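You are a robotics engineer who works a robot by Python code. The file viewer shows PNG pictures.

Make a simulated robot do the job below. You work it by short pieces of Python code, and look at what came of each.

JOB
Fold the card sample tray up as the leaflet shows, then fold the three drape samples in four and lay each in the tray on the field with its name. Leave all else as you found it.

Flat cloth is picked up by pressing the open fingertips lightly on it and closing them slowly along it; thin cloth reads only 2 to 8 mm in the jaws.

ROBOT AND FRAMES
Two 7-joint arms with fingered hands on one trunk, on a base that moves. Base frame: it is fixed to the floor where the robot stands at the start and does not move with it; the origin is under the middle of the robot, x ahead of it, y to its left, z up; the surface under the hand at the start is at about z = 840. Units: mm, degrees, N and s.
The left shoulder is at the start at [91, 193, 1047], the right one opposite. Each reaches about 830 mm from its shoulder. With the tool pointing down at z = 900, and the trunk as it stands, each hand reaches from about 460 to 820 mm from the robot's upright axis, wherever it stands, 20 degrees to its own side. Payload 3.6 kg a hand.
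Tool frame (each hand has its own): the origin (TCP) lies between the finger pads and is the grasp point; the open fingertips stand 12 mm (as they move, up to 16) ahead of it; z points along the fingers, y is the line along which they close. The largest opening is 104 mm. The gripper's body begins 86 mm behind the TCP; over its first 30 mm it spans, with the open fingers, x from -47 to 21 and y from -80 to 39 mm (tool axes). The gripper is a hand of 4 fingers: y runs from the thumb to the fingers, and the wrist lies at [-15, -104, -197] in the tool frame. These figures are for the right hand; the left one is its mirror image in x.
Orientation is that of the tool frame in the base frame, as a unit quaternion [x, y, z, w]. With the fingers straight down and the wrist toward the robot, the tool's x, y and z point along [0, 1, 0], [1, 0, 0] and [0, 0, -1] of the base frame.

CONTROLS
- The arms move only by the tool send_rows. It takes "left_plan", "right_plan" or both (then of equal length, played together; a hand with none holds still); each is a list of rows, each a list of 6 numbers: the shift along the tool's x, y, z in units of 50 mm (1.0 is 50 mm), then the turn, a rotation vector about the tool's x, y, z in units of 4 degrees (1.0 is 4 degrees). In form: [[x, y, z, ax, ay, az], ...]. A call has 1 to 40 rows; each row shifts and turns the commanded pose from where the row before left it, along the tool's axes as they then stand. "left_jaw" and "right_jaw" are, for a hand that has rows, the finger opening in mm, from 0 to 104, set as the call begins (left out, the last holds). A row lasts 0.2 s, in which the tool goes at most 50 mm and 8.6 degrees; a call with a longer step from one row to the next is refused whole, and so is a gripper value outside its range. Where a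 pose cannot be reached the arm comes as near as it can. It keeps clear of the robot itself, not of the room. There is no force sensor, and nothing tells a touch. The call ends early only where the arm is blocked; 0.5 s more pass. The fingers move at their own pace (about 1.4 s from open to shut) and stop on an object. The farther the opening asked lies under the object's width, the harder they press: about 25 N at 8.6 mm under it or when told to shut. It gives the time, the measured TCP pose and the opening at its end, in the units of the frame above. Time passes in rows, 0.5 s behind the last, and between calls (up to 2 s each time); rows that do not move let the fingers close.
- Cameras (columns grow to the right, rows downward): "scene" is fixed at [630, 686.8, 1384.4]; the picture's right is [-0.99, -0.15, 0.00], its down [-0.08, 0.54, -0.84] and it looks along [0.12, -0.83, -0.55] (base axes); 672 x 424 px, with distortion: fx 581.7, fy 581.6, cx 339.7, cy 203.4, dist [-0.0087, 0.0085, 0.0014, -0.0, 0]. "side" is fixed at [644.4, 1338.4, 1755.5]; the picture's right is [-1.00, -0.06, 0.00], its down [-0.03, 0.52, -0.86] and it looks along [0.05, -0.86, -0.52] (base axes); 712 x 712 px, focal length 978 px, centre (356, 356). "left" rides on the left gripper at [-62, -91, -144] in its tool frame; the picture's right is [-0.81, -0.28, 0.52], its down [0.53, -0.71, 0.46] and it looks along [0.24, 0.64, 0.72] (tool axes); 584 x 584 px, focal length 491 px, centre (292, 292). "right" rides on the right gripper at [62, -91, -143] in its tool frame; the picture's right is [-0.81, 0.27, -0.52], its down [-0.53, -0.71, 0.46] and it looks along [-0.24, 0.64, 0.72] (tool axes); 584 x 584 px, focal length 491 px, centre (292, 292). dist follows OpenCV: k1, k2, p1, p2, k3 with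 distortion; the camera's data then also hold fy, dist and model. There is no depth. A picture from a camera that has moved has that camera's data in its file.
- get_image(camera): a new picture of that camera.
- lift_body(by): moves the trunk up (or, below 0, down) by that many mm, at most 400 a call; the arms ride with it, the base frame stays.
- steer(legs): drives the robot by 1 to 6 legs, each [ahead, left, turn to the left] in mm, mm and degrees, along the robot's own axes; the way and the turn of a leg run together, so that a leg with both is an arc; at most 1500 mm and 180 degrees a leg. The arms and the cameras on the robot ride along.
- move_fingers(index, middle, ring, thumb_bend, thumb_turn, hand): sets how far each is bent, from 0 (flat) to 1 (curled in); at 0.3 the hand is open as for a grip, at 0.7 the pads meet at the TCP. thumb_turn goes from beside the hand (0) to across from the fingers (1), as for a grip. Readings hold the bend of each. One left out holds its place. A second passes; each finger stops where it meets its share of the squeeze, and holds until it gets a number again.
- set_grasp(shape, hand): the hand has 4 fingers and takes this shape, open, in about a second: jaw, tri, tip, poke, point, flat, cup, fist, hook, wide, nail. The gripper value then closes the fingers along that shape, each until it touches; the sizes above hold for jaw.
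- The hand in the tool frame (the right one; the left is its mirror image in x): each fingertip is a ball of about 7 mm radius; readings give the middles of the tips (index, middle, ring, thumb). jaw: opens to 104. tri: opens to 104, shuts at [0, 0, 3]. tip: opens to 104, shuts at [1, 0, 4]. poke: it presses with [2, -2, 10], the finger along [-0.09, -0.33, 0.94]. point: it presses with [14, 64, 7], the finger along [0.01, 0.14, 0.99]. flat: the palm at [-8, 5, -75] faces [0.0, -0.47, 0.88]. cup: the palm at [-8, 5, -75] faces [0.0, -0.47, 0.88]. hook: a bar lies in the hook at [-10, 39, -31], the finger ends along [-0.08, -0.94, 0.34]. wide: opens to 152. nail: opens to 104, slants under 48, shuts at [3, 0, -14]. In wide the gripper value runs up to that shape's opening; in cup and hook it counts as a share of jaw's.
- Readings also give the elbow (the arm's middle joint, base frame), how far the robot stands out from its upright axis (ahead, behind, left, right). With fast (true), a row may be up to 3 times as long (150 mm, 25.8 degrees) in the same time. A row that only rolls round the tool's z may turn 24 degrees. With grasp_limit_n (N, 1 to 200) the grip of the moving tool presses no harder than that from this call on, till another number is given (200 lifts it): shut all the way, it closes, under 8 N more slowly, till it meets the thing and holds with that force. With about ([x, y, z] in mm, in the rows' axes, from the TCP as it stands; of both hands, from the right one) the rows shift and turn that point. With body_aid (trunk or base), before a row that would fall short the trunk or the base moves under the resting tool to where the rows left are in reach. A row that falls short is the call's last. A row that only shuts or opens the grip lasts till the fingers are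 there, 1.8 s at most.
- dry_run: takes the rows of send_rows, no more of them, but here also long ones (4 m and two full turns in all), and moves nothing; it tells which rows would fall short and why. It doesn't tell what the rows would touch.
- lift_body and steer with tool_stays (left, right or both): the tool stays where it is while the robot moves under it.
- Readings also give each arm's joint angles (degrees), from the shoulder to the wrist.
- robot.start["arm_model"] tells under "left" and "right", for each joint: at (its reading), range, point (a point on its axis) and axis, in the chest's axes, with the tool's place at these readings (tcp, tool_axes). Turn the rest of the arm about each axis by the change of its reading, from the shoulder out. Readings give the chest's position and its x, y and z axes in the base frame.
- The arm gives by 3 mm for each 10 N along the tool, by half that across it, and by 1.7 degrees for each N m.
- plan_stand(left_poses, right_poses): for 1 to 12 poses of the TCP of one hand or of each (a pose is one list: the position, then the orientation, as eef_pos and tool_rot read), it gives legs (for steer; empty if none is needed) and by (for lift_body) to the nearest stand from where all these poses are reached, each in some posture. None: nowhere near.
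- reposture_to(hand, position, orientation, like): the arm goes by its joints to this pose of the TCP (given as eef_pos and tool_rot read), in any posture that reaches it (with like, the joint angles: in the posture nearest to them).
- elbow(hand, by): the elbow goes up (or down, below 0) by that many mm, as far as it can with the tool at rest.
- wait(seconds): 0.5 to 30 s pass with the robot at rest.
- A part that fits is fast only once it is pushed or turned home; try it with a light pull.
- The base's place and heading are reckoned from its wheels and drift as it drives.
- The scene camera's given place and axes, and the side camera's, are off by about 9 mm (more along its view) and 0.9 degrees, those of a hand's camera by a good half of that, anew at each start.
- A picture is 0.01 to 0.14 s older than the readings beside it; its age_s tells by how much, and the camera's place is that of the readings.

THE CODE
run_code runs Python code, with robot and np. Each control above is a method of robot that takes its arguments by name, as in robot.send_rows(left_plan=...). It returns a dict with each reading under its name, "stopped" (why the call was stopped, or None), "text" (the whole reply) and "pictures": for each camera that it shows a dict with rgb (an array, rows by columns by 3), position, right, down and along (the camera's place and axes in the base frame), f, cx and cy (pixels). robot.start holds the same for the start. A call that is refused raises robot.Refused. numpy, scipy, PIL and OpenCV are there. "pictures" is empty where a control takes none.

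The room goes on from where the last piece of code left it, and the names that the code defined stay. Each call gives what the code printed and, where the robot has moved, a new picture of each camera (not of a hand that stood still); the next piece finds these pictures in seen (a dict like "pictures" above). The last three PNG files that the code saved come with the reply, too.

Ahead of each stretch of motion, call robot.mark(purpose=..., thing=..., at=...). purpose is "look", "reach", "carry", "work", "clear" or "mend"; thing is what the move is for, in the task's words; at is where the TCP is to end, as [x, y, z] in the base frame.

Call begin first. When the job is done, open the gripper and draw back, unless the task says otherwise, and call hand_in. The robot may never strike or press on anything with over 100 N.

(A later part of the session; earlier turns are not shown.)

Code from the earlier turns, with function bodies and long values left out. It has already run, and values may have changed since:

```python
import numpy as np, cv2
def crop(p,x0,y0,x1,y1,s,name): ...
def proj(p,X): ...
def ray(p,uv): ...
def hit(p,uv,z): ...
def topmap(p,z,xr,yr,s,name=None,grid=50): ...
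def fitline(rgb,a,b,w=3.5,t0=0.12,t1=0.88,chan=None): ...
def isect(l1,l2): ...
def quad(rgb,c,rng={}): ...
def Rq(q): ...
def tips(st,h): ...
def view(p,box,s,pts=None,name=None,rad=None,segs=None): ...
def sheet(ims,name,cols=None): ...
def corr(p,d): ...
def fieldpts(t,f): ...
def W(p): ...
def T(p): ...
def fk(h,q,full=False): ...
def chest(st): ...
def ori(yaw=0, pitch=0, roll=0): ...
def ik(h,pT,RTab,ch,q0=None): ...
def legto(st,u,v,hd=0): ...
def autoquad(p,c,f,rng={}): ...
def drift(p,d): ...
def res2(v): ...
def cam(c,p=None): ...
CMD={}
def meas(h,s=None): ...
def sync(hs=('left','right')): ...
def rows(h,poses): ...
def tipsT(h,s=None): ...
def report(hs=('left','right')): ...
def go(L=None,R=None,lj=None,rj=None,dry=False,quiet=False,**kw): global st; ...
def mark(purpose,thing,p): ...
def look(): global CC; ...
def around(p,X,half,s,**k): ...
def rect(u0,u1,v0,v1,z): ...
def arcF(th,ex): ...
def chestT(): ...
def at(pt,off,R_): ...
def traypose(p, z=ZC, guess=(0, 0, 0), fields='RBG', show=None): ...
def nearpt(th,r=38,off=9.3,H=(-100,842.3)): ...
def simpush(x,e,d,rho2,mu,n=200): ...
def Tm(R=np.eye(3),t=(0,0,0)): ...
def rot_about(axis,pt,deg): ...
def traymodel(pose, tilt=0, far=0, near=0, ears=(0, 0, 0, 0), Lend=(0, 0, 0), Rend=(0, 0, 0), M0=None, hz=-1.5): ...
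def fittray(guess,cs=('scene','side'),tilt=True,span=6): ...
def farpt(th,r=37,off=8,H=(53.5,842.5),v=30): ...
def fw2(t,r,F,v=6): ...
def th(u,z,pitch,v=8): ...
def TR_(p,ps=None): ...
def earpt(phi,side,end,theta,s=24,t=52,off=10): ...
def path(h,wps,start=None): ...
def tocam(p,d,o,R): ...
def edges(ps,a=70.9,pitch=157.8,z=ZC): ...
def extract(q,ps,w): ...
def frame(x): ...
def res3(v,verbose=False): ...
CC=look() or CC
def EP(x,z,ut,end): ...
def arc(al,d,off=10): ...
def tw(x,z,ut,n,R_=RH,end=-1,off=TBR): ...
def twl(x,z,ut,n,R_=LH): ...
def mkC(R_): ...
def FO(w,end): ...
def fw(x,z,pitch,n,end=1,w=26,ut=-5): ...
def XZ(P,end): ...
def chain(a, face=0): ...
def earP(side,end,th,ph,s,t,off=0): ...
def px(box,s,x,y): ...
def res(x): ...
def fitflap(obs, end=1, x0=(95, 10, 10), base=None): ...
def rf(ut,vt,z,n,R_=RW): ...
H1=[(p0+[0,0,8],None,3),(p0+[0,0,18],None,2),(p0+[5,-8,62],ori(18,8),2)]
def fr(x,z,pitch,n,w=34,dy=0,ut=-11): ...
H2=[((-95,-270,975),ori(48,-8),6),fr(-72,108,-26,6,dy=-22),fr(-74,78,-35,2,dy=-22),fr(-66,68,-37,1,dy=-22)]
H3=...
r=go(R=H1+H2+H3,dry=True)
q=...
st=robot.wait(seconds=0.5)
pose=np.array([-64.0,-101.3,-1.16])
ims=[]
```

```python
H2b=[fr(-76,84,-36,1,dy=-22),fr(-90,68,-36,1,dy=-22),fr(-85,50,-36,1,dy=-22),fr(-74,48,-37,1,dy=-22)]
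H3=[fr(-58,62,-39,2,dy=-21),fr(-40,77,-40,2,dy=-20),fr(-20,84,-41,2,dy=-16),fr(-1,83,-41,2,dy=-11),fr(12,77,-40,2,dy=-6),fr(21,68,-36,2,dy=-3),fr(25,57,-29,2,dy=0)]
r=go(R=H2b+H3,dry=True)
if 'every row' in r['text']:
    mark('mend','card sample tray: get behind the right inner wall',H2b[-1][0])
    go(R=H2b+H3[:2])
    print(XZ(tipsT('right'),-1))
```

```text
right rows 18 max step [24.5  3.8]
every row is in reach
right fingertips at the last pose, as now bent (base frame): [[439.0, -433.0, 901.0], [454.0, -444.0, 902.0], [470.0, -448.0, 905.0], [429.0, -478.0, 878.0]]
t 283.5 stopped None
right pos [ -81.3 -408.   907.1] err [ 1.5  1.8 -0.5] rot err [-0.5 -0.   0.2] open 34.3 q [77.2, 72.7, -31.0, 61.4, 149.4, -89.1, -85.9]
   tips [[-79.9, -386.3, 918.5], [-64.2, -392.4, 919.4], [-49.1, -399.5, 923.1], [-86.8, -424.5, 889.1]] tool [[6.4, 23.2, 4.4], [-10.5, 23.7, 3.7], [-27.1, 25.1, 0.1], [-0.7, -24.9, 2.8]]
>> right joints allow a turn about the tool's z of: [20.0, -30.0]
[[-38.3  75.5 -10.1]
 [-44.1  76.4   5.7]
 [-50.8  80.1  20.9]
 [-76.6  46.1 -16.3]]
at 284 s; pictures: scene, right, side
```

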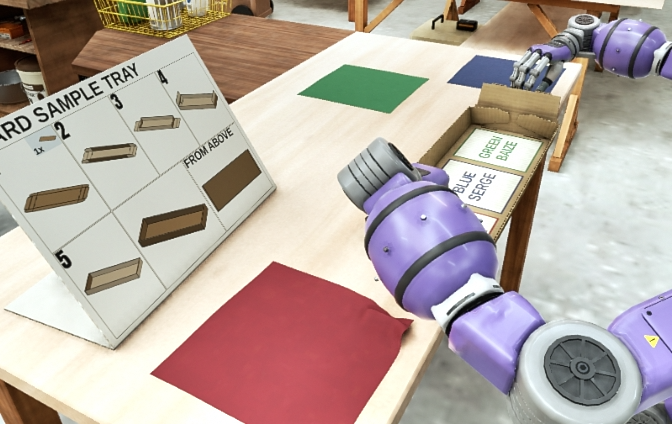

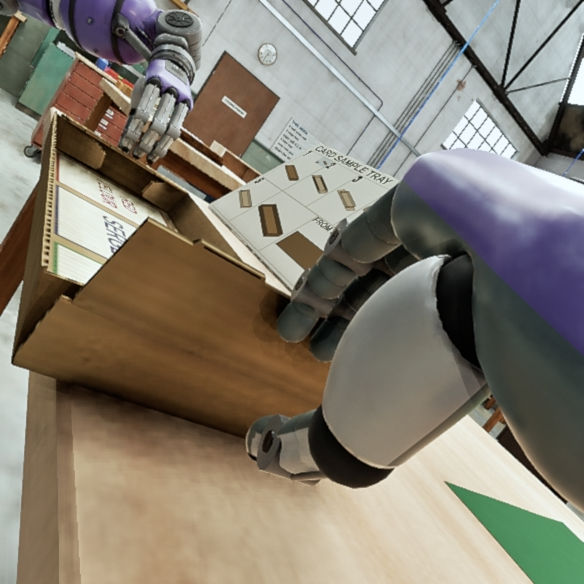

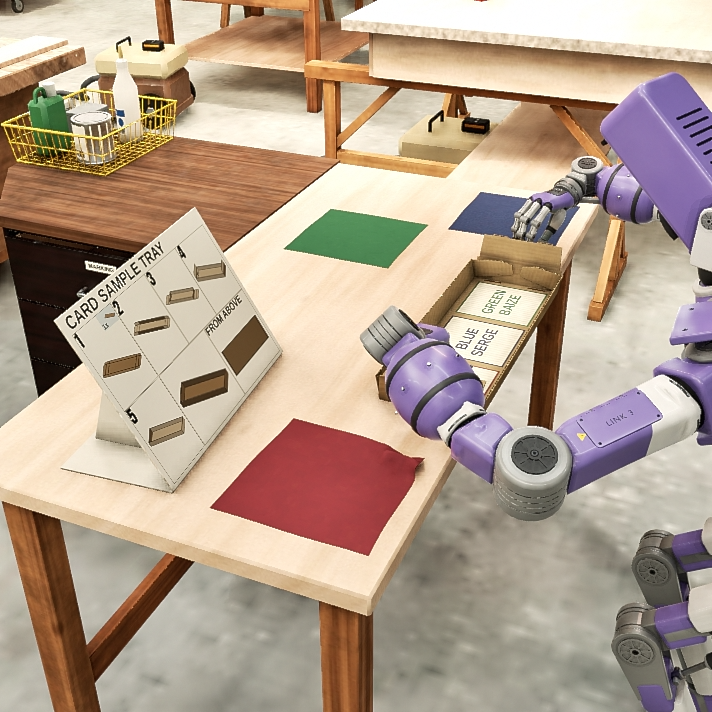

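```python
mark('work','card sample tray: roll the right inner wall over',fr(28,34,-8,2)[0])
go(R=[fr(-21,85,-41,2,dy=-16),fr(-3,84,-41,2,dy=-11),fr(9,78,-40,2,dy=-6),fr(17,70,-37,2,dy=-3)])
print(XZ(tipsT('right'),-1)); report(['left'])
look()
p_,sc=fittray(pose,cs=['scene','side'],tilt=False,span=4); print(p_,sc)
ims=[]
for c,box,s in (('scene',(440,60,580,170),5.5),('right',(0,0,584,584),1.3),('left',(150,0,400,200),3),('side',(450,210,590,320),5.5)):
    ims.append(view(CC[c],box,s))
sheet(ims,'e.png',2)
```

```text
t 285.6 stopped None
right pos [ -76.3 -352.7  904.6] err [-1.   0.2  2.8] rot err [ 0.3 -0.4  0.1] open 35.6 q [90.2, 60.7, -35.0, 56.0, 138.9, -103.1, -84.7]
   tips [[-79.7, -329.8, 917.1], [-64.4, -332.5, 916.1], [-47.9, -334.7, 919.9], [-76.8, -370.9, 887.3]] tool [[5.0, 25.6, 3.7], [-10.5, 23.7, 3.7], [-27.1, 25.1, 0.1], [-0.7, -24.9, 2.8]]
>> right joints allow a turn about the tool's z of: [250.0, -20.0]
[[ 18.2  74.1 -11.1]
 [ 15.9  73.1   4.3]
 [ 14.   76.9  20.8]
 [-22.8  44.3  -7.3]]
t 285.6 stopped None
left pos [-63.6 136.1 894.5] err [ 1.  -4.  11.6] rot err [-1.1 -0.8  0.1] open 24.3 q [103.6, 53.2, -56.6, 93.6, 120.6, -74.1, -56.3]
   tips [[-68.6, 118.4, 896.0], [-53.5, 116.1, 895.7], [-36.2, 117.4, 900.0], [-63.0, 154.6, 886.6]] tool [[-4.7, 17.6, 3.4], [10.4, 19.4, 4.5], [27.8, 18.9, 0.2], [0.1, -19.9, 2.5]]
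>> right joints allow a turn about the tool's z of: [250.0, -20.0]
[ -63.97 -101.45   -1.19] -18.8
at 286 s; pictures: scene, right, side, e.png
```

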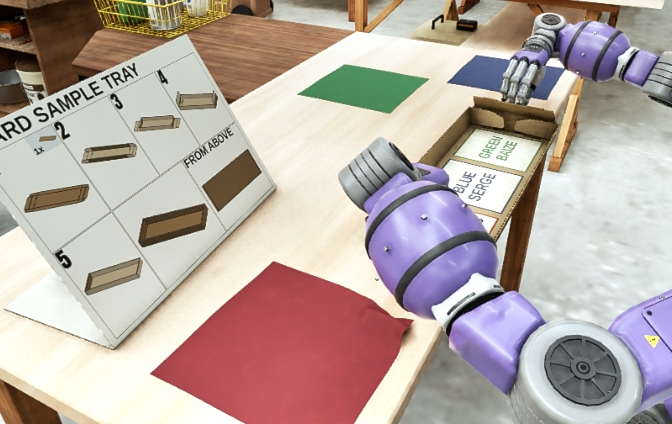

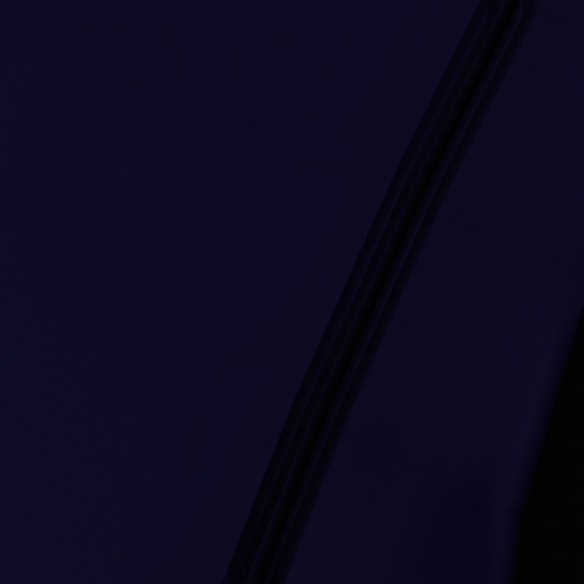

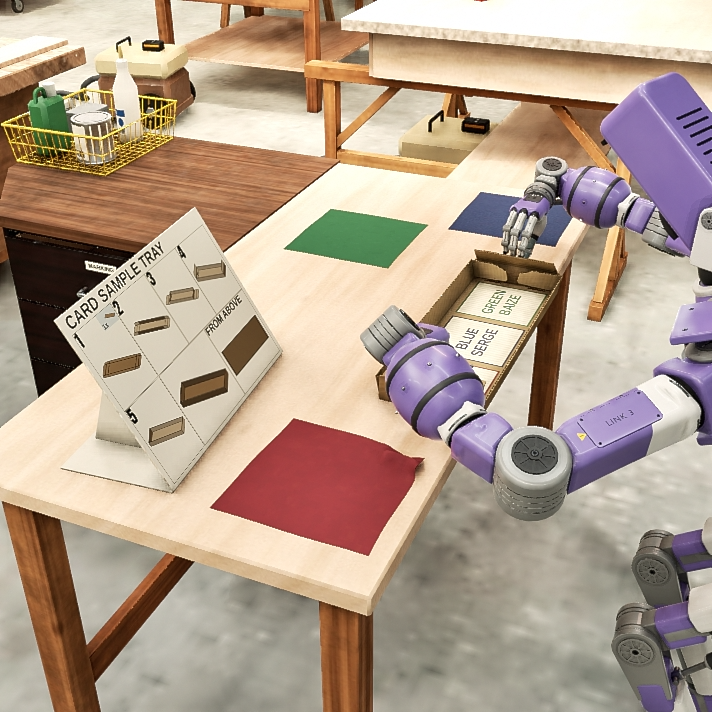

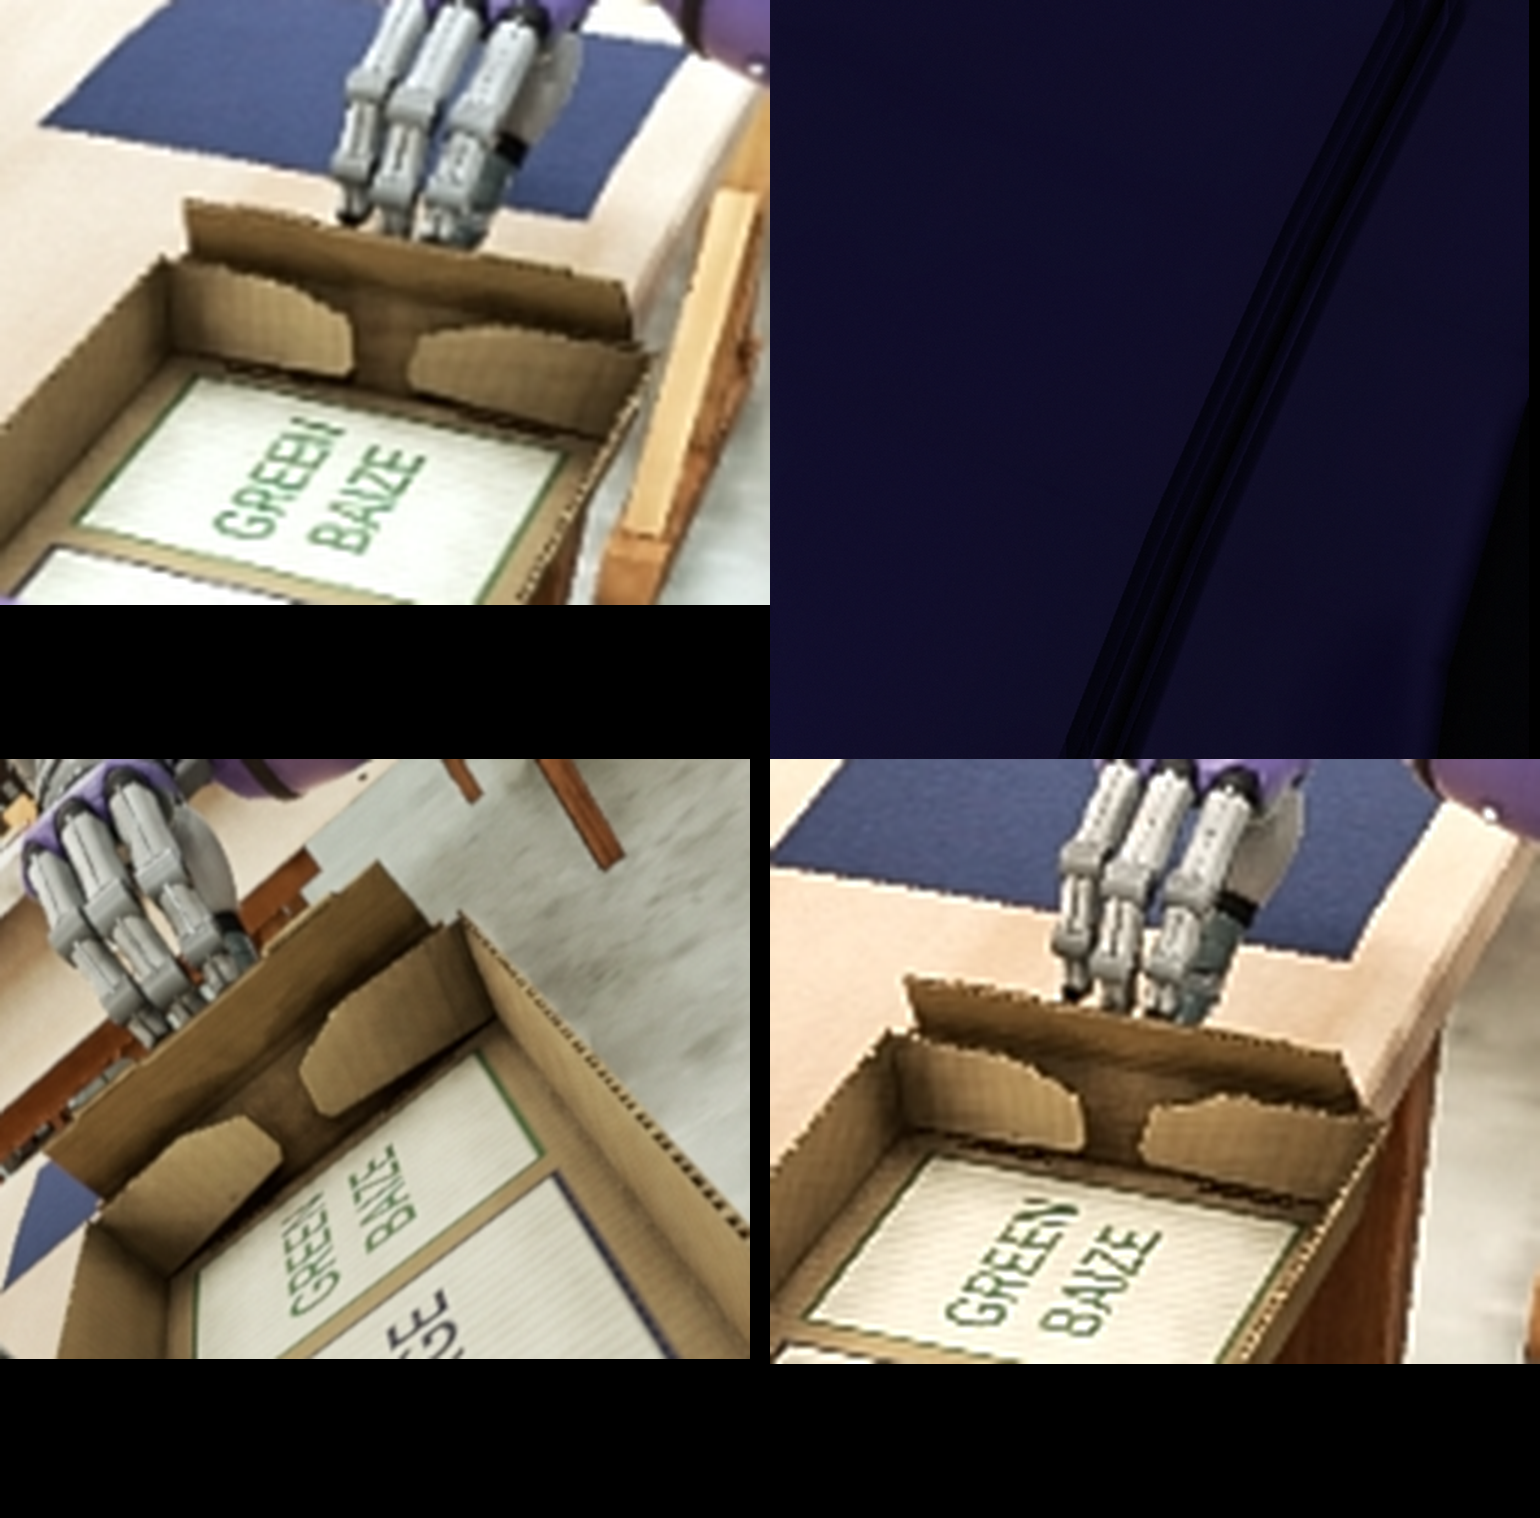

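```python
obs=[('scene',3,1,px((440,60),5.5,186,200),1.5),('scene',3,-1,px((440,60),5.5,625,287),1.5),('scene',1,-1,px((440,60),5.5,642,345),1.5),('scene',1,1,px((440,60),5.5,183,257),1.5),
('side',3,1,px((450,210),5.5,135,219),1.5),('side',3,-1,px((450,210),5.5,570,295),1.5),('side',1,-1,px((450,210),5.5,602,356),1.5),
('left',3,-1,px((150,0),3,378,103),1.5),('left',3,1,px((150,0),3,45,388),1.5),('left',1,-1,px((150,0),3,440,163),1.5)]
b0=proj(CC['left'],np.array([EP(2,0,-87,-1)]))[0]-px((150,0),3,497,1020-759); print(b0)
x=fitflap(obs,end=-1,x0=(92,20,20),base={'left':b0})
ims=[]
for e in (100,110):
    M=traymodel(pose,0,80,83,(140,140,e,e),Lend=(96,45,45),Rend=tuple(x),hz=0); segs=[M[k] for k in ('near','far','R_in','R_out','nearear-1','farear-1')]
    for c,box,s in (('scene',(460,85,570,150),7),('left',(150,20,350,190),3.5)):
        ims.append(view(CC[c],box,s,segs=segs))
sheet(ims,'e.png',2)
```

```text
[ 0.85710036 -4.38624669]
angles [99.3  9.8 29. ] res [-2.8 -0.7 -0.6 -1.8 -0.1 -1.7 -1.  -2.6 -2.4  0.1 -0.7  1.1 -1.3 -1.7
 -2.3  0.1 -6.5  4.5 -3.1  0.6 -1.5]
[[0.0, 0.0], [7.1, 43.4], [9.4, 50.0], [39.1, 76.8]]
finger off, d [(11.9, 22.7), (12.7, 20.3), (16.8, 21.4)] thumb off 29.6
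at 286 s; pictures: e.png
```

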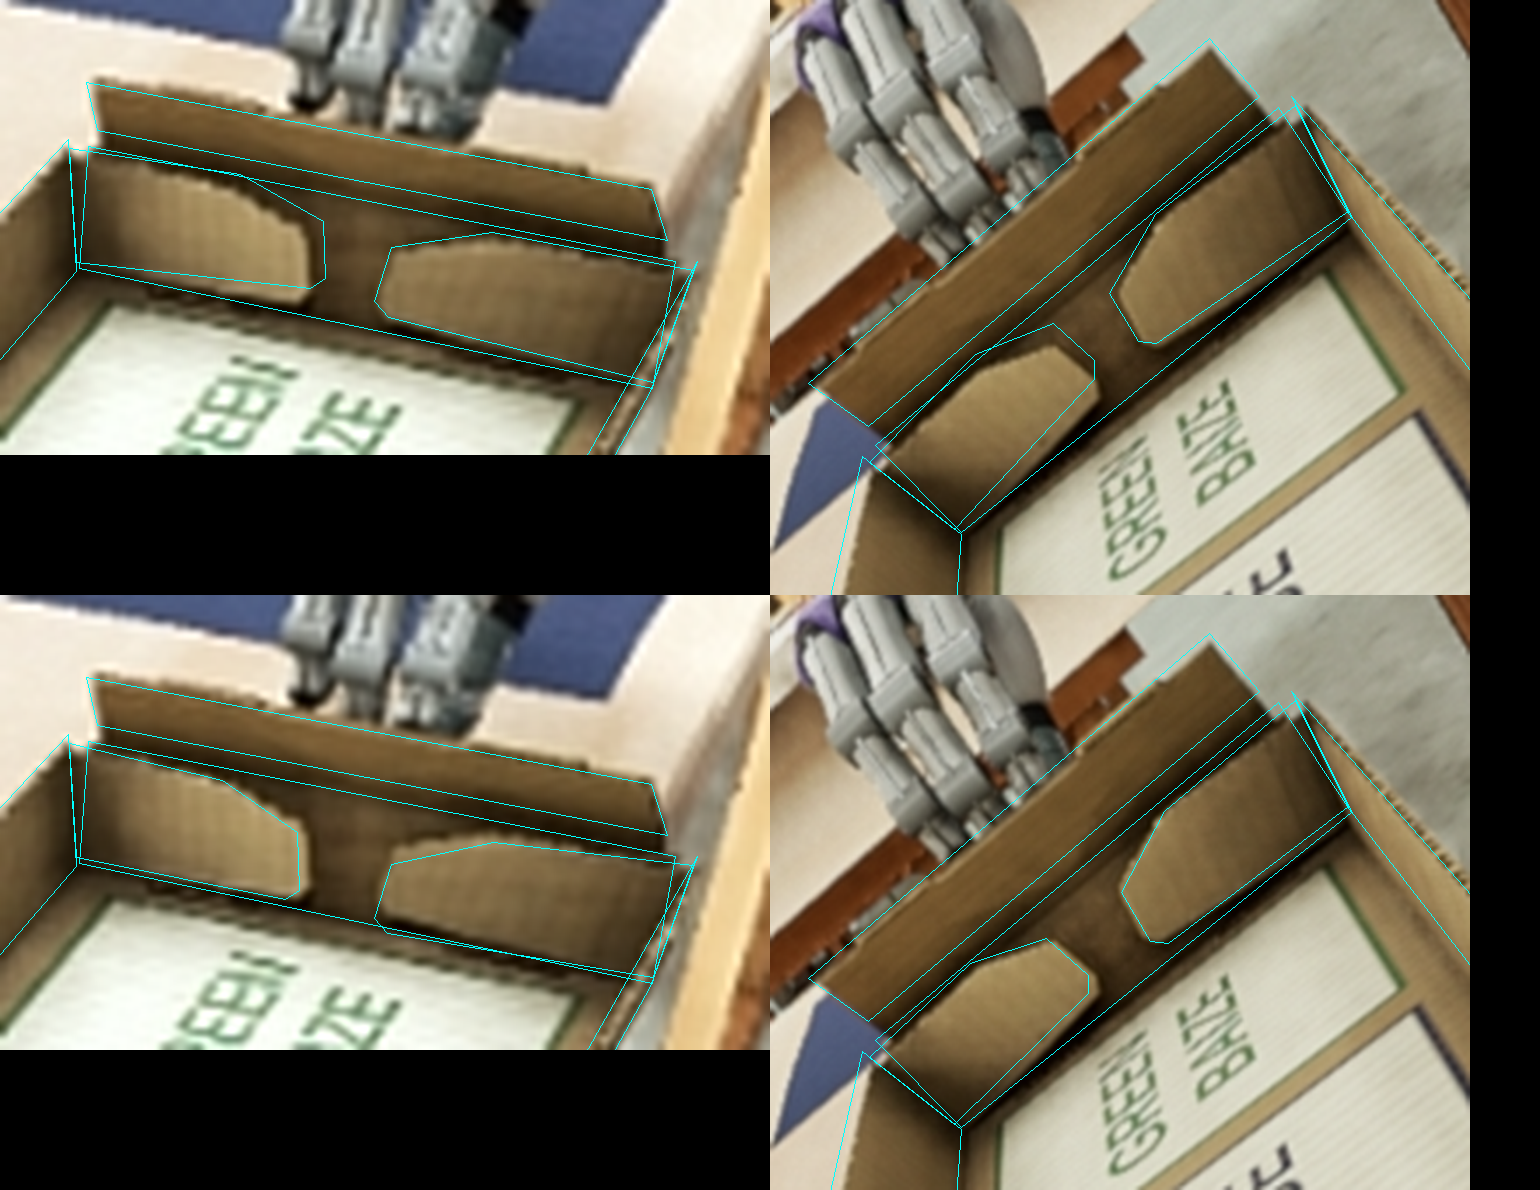

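```python
go(R=[fr(21,63,-33,2,dy=-1),fr(23,55,-29,2,dy=0)])
print(XZ(tipsT('right'),-1))
look()
ims=[]
for c,box,s in (('scene',(460,75,580,160),6.5),('right',(0,0,584,584),1.1),('left',(150,10,350,190),3.5),('side',(460,230,580,310),6.5)):
    ims.append(view(CC[c],box,s))
sheet(ims,'e.png',2)
```

```text
t 286.9 stopped None
right pos [ -73.6 -347.7  894.9] err [0.4 0.4 5. ] rot err [ 0.3 -0.4  0.3] open 34.0 q [93.6, 59.6, -37.6, 58.1, 131.7, -104.1, -84.2]
   tips [[-78.8, -325.5, 902.5], [-62.6, -324.2, 903.4], [-46.3, -326.1, 907.2], [-73.2, -368.0, 880.3]] tool [[5.5, 23.0, 4.1], [-10.7, 24.7, 4.2], [-27.1, 25.1, 0.1], [-0.7, -24.9, 2.8]]
>> right joints allow a turn about the tool's z of: [260.0, -20.0]
[[ 22.5  59.5 -10.3]
 [ 24.1  60.4   5.9]
 [ 22.6  64.2  22.3]
 [-19.9  37.3  -3.8]]
at 287 s; pictures: scene, right, side, e.png
```

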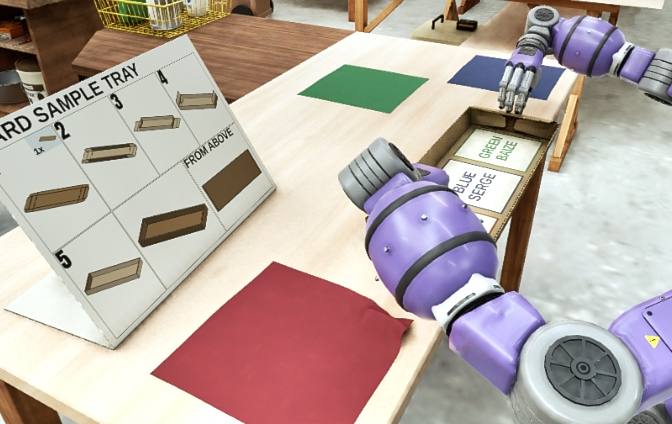

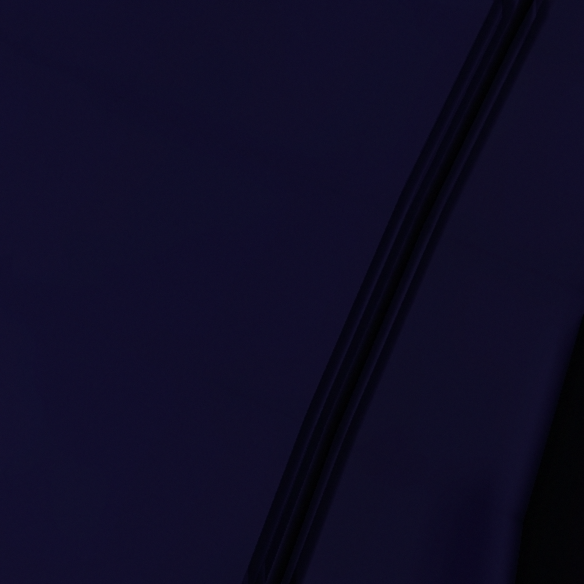

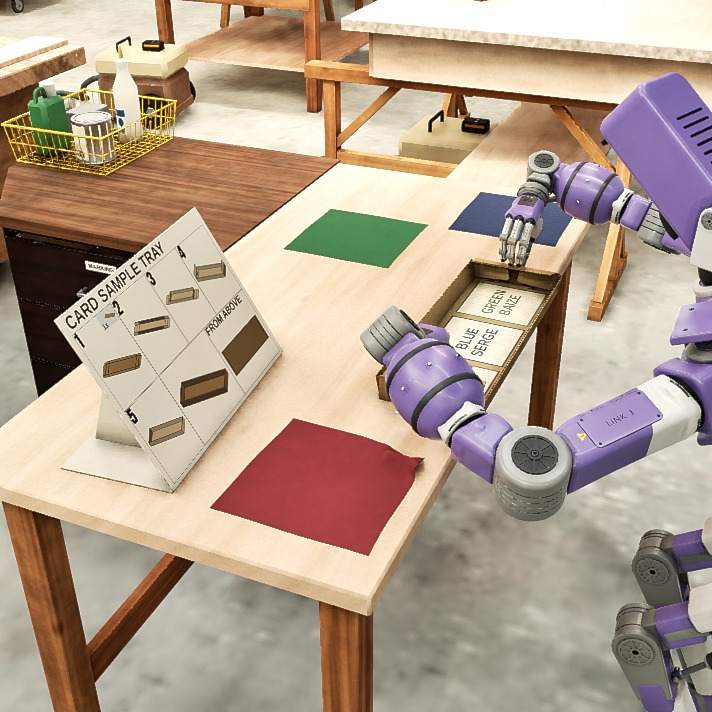

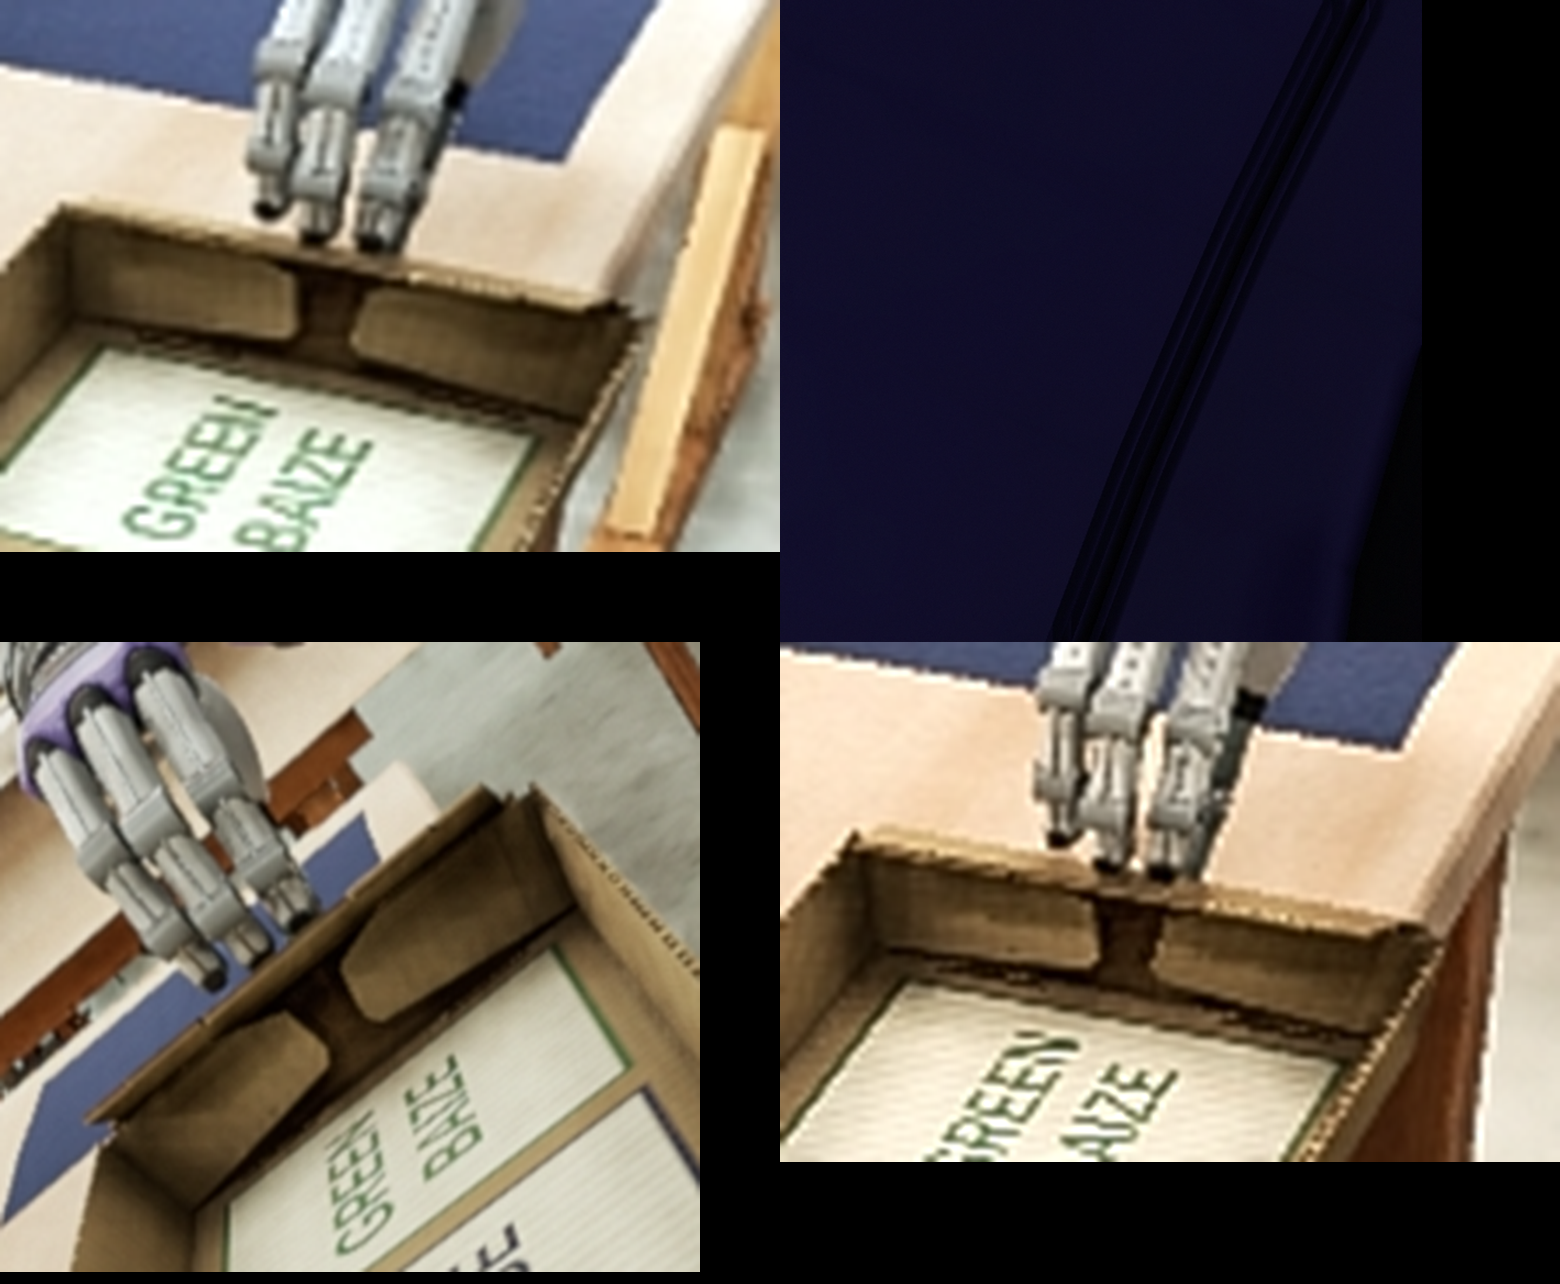

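```python
obs=[('scene',3,1,px((460,75),6.5,62,203),1.5),('scene',3,-1,px((460,75),6.5,585,305),1.5),('scene',1,-1,px((460,75),6.5,628,307),1.5),
('side',3,-1,px((460,230),6.5,605,293),1.5),('side',1,-1,px((460,230),6.5,645,285),1.5),
('left',3,-1,px((150,10),3.5,483,143),1.5),('left',3,1,px((150,10),3.5,85,476),1.5),('left',1,-1,px((150,10),3.5,510,153),1.5)]
x=fitflap(obs,end=-1,x0=(92,35,35),base={'left':b0})
```

```text
angles [96.  29.6 43.2] res [ 0.9  0.5  0.8  0.7  0.8 -1.8 -4.1  0.2 -0.2 -1.2 -3.   0.7 -4.4  3.
 -3.3 -0.2 -1.1]
[[0.0, 0.0], [4.6, 43.8], [8.7, 49.4], [48.0, 57.2]]
finger off, d [(7.2, 15.5), (7.8, 17.2), (11.8, 16.5)] thumb off 23.7
at 287 s; pictures: none, as the robot has not moved
```

```python
go(R=[fr(23.5,50,-29,2,w=26),fr(24.5,41,-26,3,w=26)],rj=26)
print(XZ(tipsT('right'),-1))
look()
ims=[]
for c,box,s in (('scene',(460,75,580,160),6.5),('right',(0,0,584,584),1.1),('left',(150,10,350,190),3.5),('side',(460,230,580,310),6.5)):
    ims.append(view(CC[c],box,s))
sheet(ims,'e.png',2)
```

```text
t 288.4 stopped None
right pos [ -72.9 -342.5  887.6] err [1.  0.9 8.8] rot err [ 0.7 -0.9  0.3] open 24.8 q [93.8, 60.7, -40.2, 60.9, 131.2, -101.5, -84.6]
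   tips [[-78.2, -321.6, 893.6], [-61.8, -324.7, 894.5], [-46.7, -323.7, 898.1], [-73.2, -359.7, 874.7]] tool [[5.5, 21.4, 3.9], [-10.9, 19.1, 2.1], [-26.1, 21.7, -0.4], [0.2, -21.2, 3.8]]
>> right joints allow a turn about the tool's z of: [270.0, -20.0]
[[ 26.5  50.6  -9.7]
 [ 23.7  51.5   6.7]
 [ 25.   55.1  21.8]
 [-11.6  31.7  -4. ]]
at 288 s; pictures: scene, right, side, e.png
```

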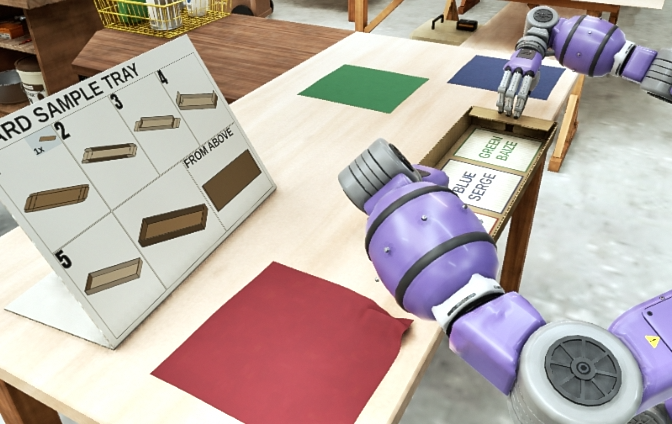

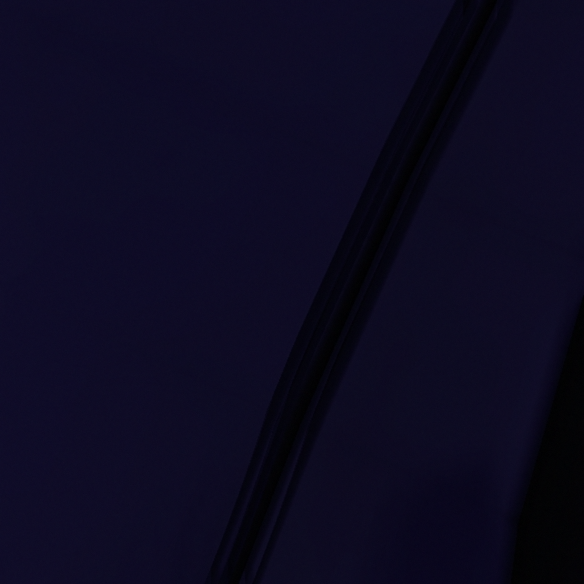

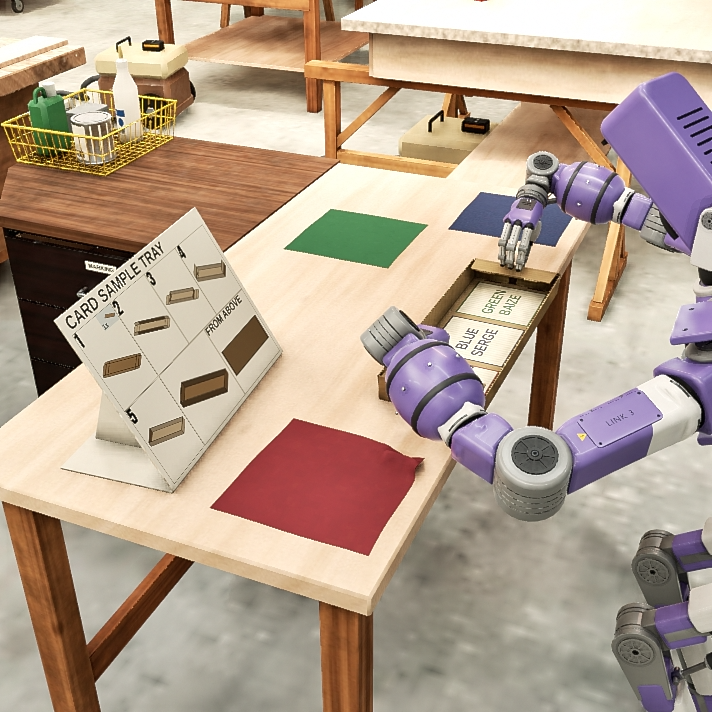

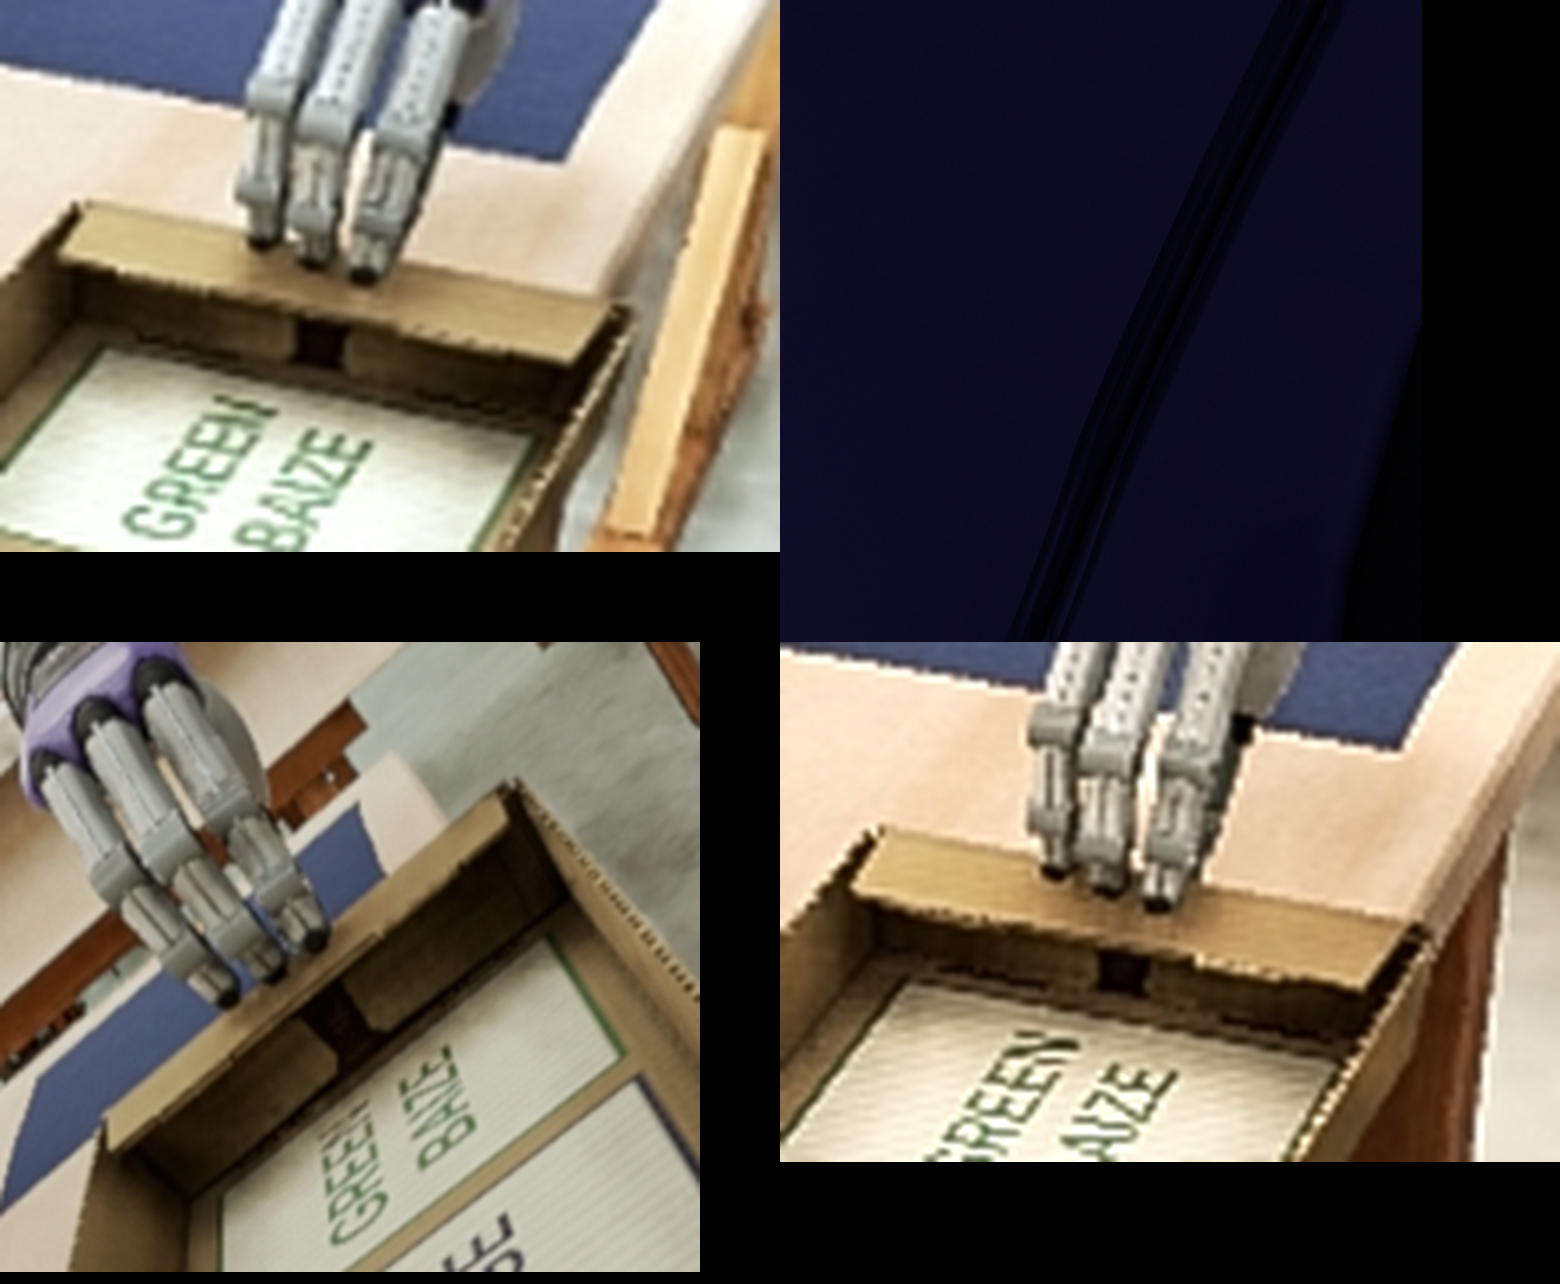

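```python
print(XZ(CMD['left'][0]+CMD['left'][1]@FO(24,1),1))
L5=[fw(25,54,-18,3,w=24),fw(17,68,-29,2,w=24),fw(2,80,-38,2,w=24),fw(-15,84,-42,2,w=24)]
R5=[fr(24.5,41,-26,5,w=26),fr(26,33,-23,4,w=26)]
go(L=L5,R=R5)
print(XZ(tipsT('right'),-1))
look()
p_,sc=fittray(pose,cs=['scene','side'],tilt=False,span=6); print(p_,sc)
ims=[]
for c,box,s in (('scene',(460,75,580,160),6.5),('scene',(380,160,520,290),5),('left',(0,0,584,584),1.2),('side',(460,230,580,310),6.5)):
    ims.append(view(CC[c],box,s))
sheet(ims,'e.png',2)
```

```text
[[25.  41.  -5.4]]
t 291.5 stopped None
left pos [-64.3 175.6 917.5] err [-0.9 -1.9  0.2] rot err [ 0.1 -0.4  0.1] open 24.4 q [88.8, 56.7, -44.3, 83.8, 144.6, -76.3, -76.2]
   tips [[-70.6, 159.3, 927.5], [-54.2, 158.7, 927.6], [-36.8, 160.9, 930.1], [-63.8, 188.8, 902.4]] tool [[-6.0, 18.9, 3.5], [10.4, 19.2, 3.7], [27.8, 18.9, 0.2], [0.1, -19.9, 2.5]]
right pos [ -71.5 -340.3  876.4] err [2.4 1.8 4.5] rot err [ 0.8 -0.4  0.2] open 23.7 q [93.1, 61.0, -40.9, 63.1, 129.0, -99.9, -84.1]
   tips [[-76.8, -319.9, 880.3], [-59.5, -316.8, 880.8], [-45.1, -321.1, 885.7], [-71.9, -358.2, 864.4]] tool [[5.7, 20.2, 4.6], [-11.6, 23.4, 5.6], [-26.1, 21.7, -0.4], [0.2, -21.2, 3.8]]
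>> left joints allow a turn about the tool's z of: [100.0, -230.0]
>> right joints allow a turn about the tool's z of: [270.0, -20.0]
[[ 28.2  37.3  -8.4]
 [ 31.6  37.8   8.9]
 [ 27.7  42.7  23.3]
 [-10.   21.4  -2.7]]
[ -64.21 -101.37   -1.09] -21.2
at 291 s; pictures: scene, right, left, side, e.png
```

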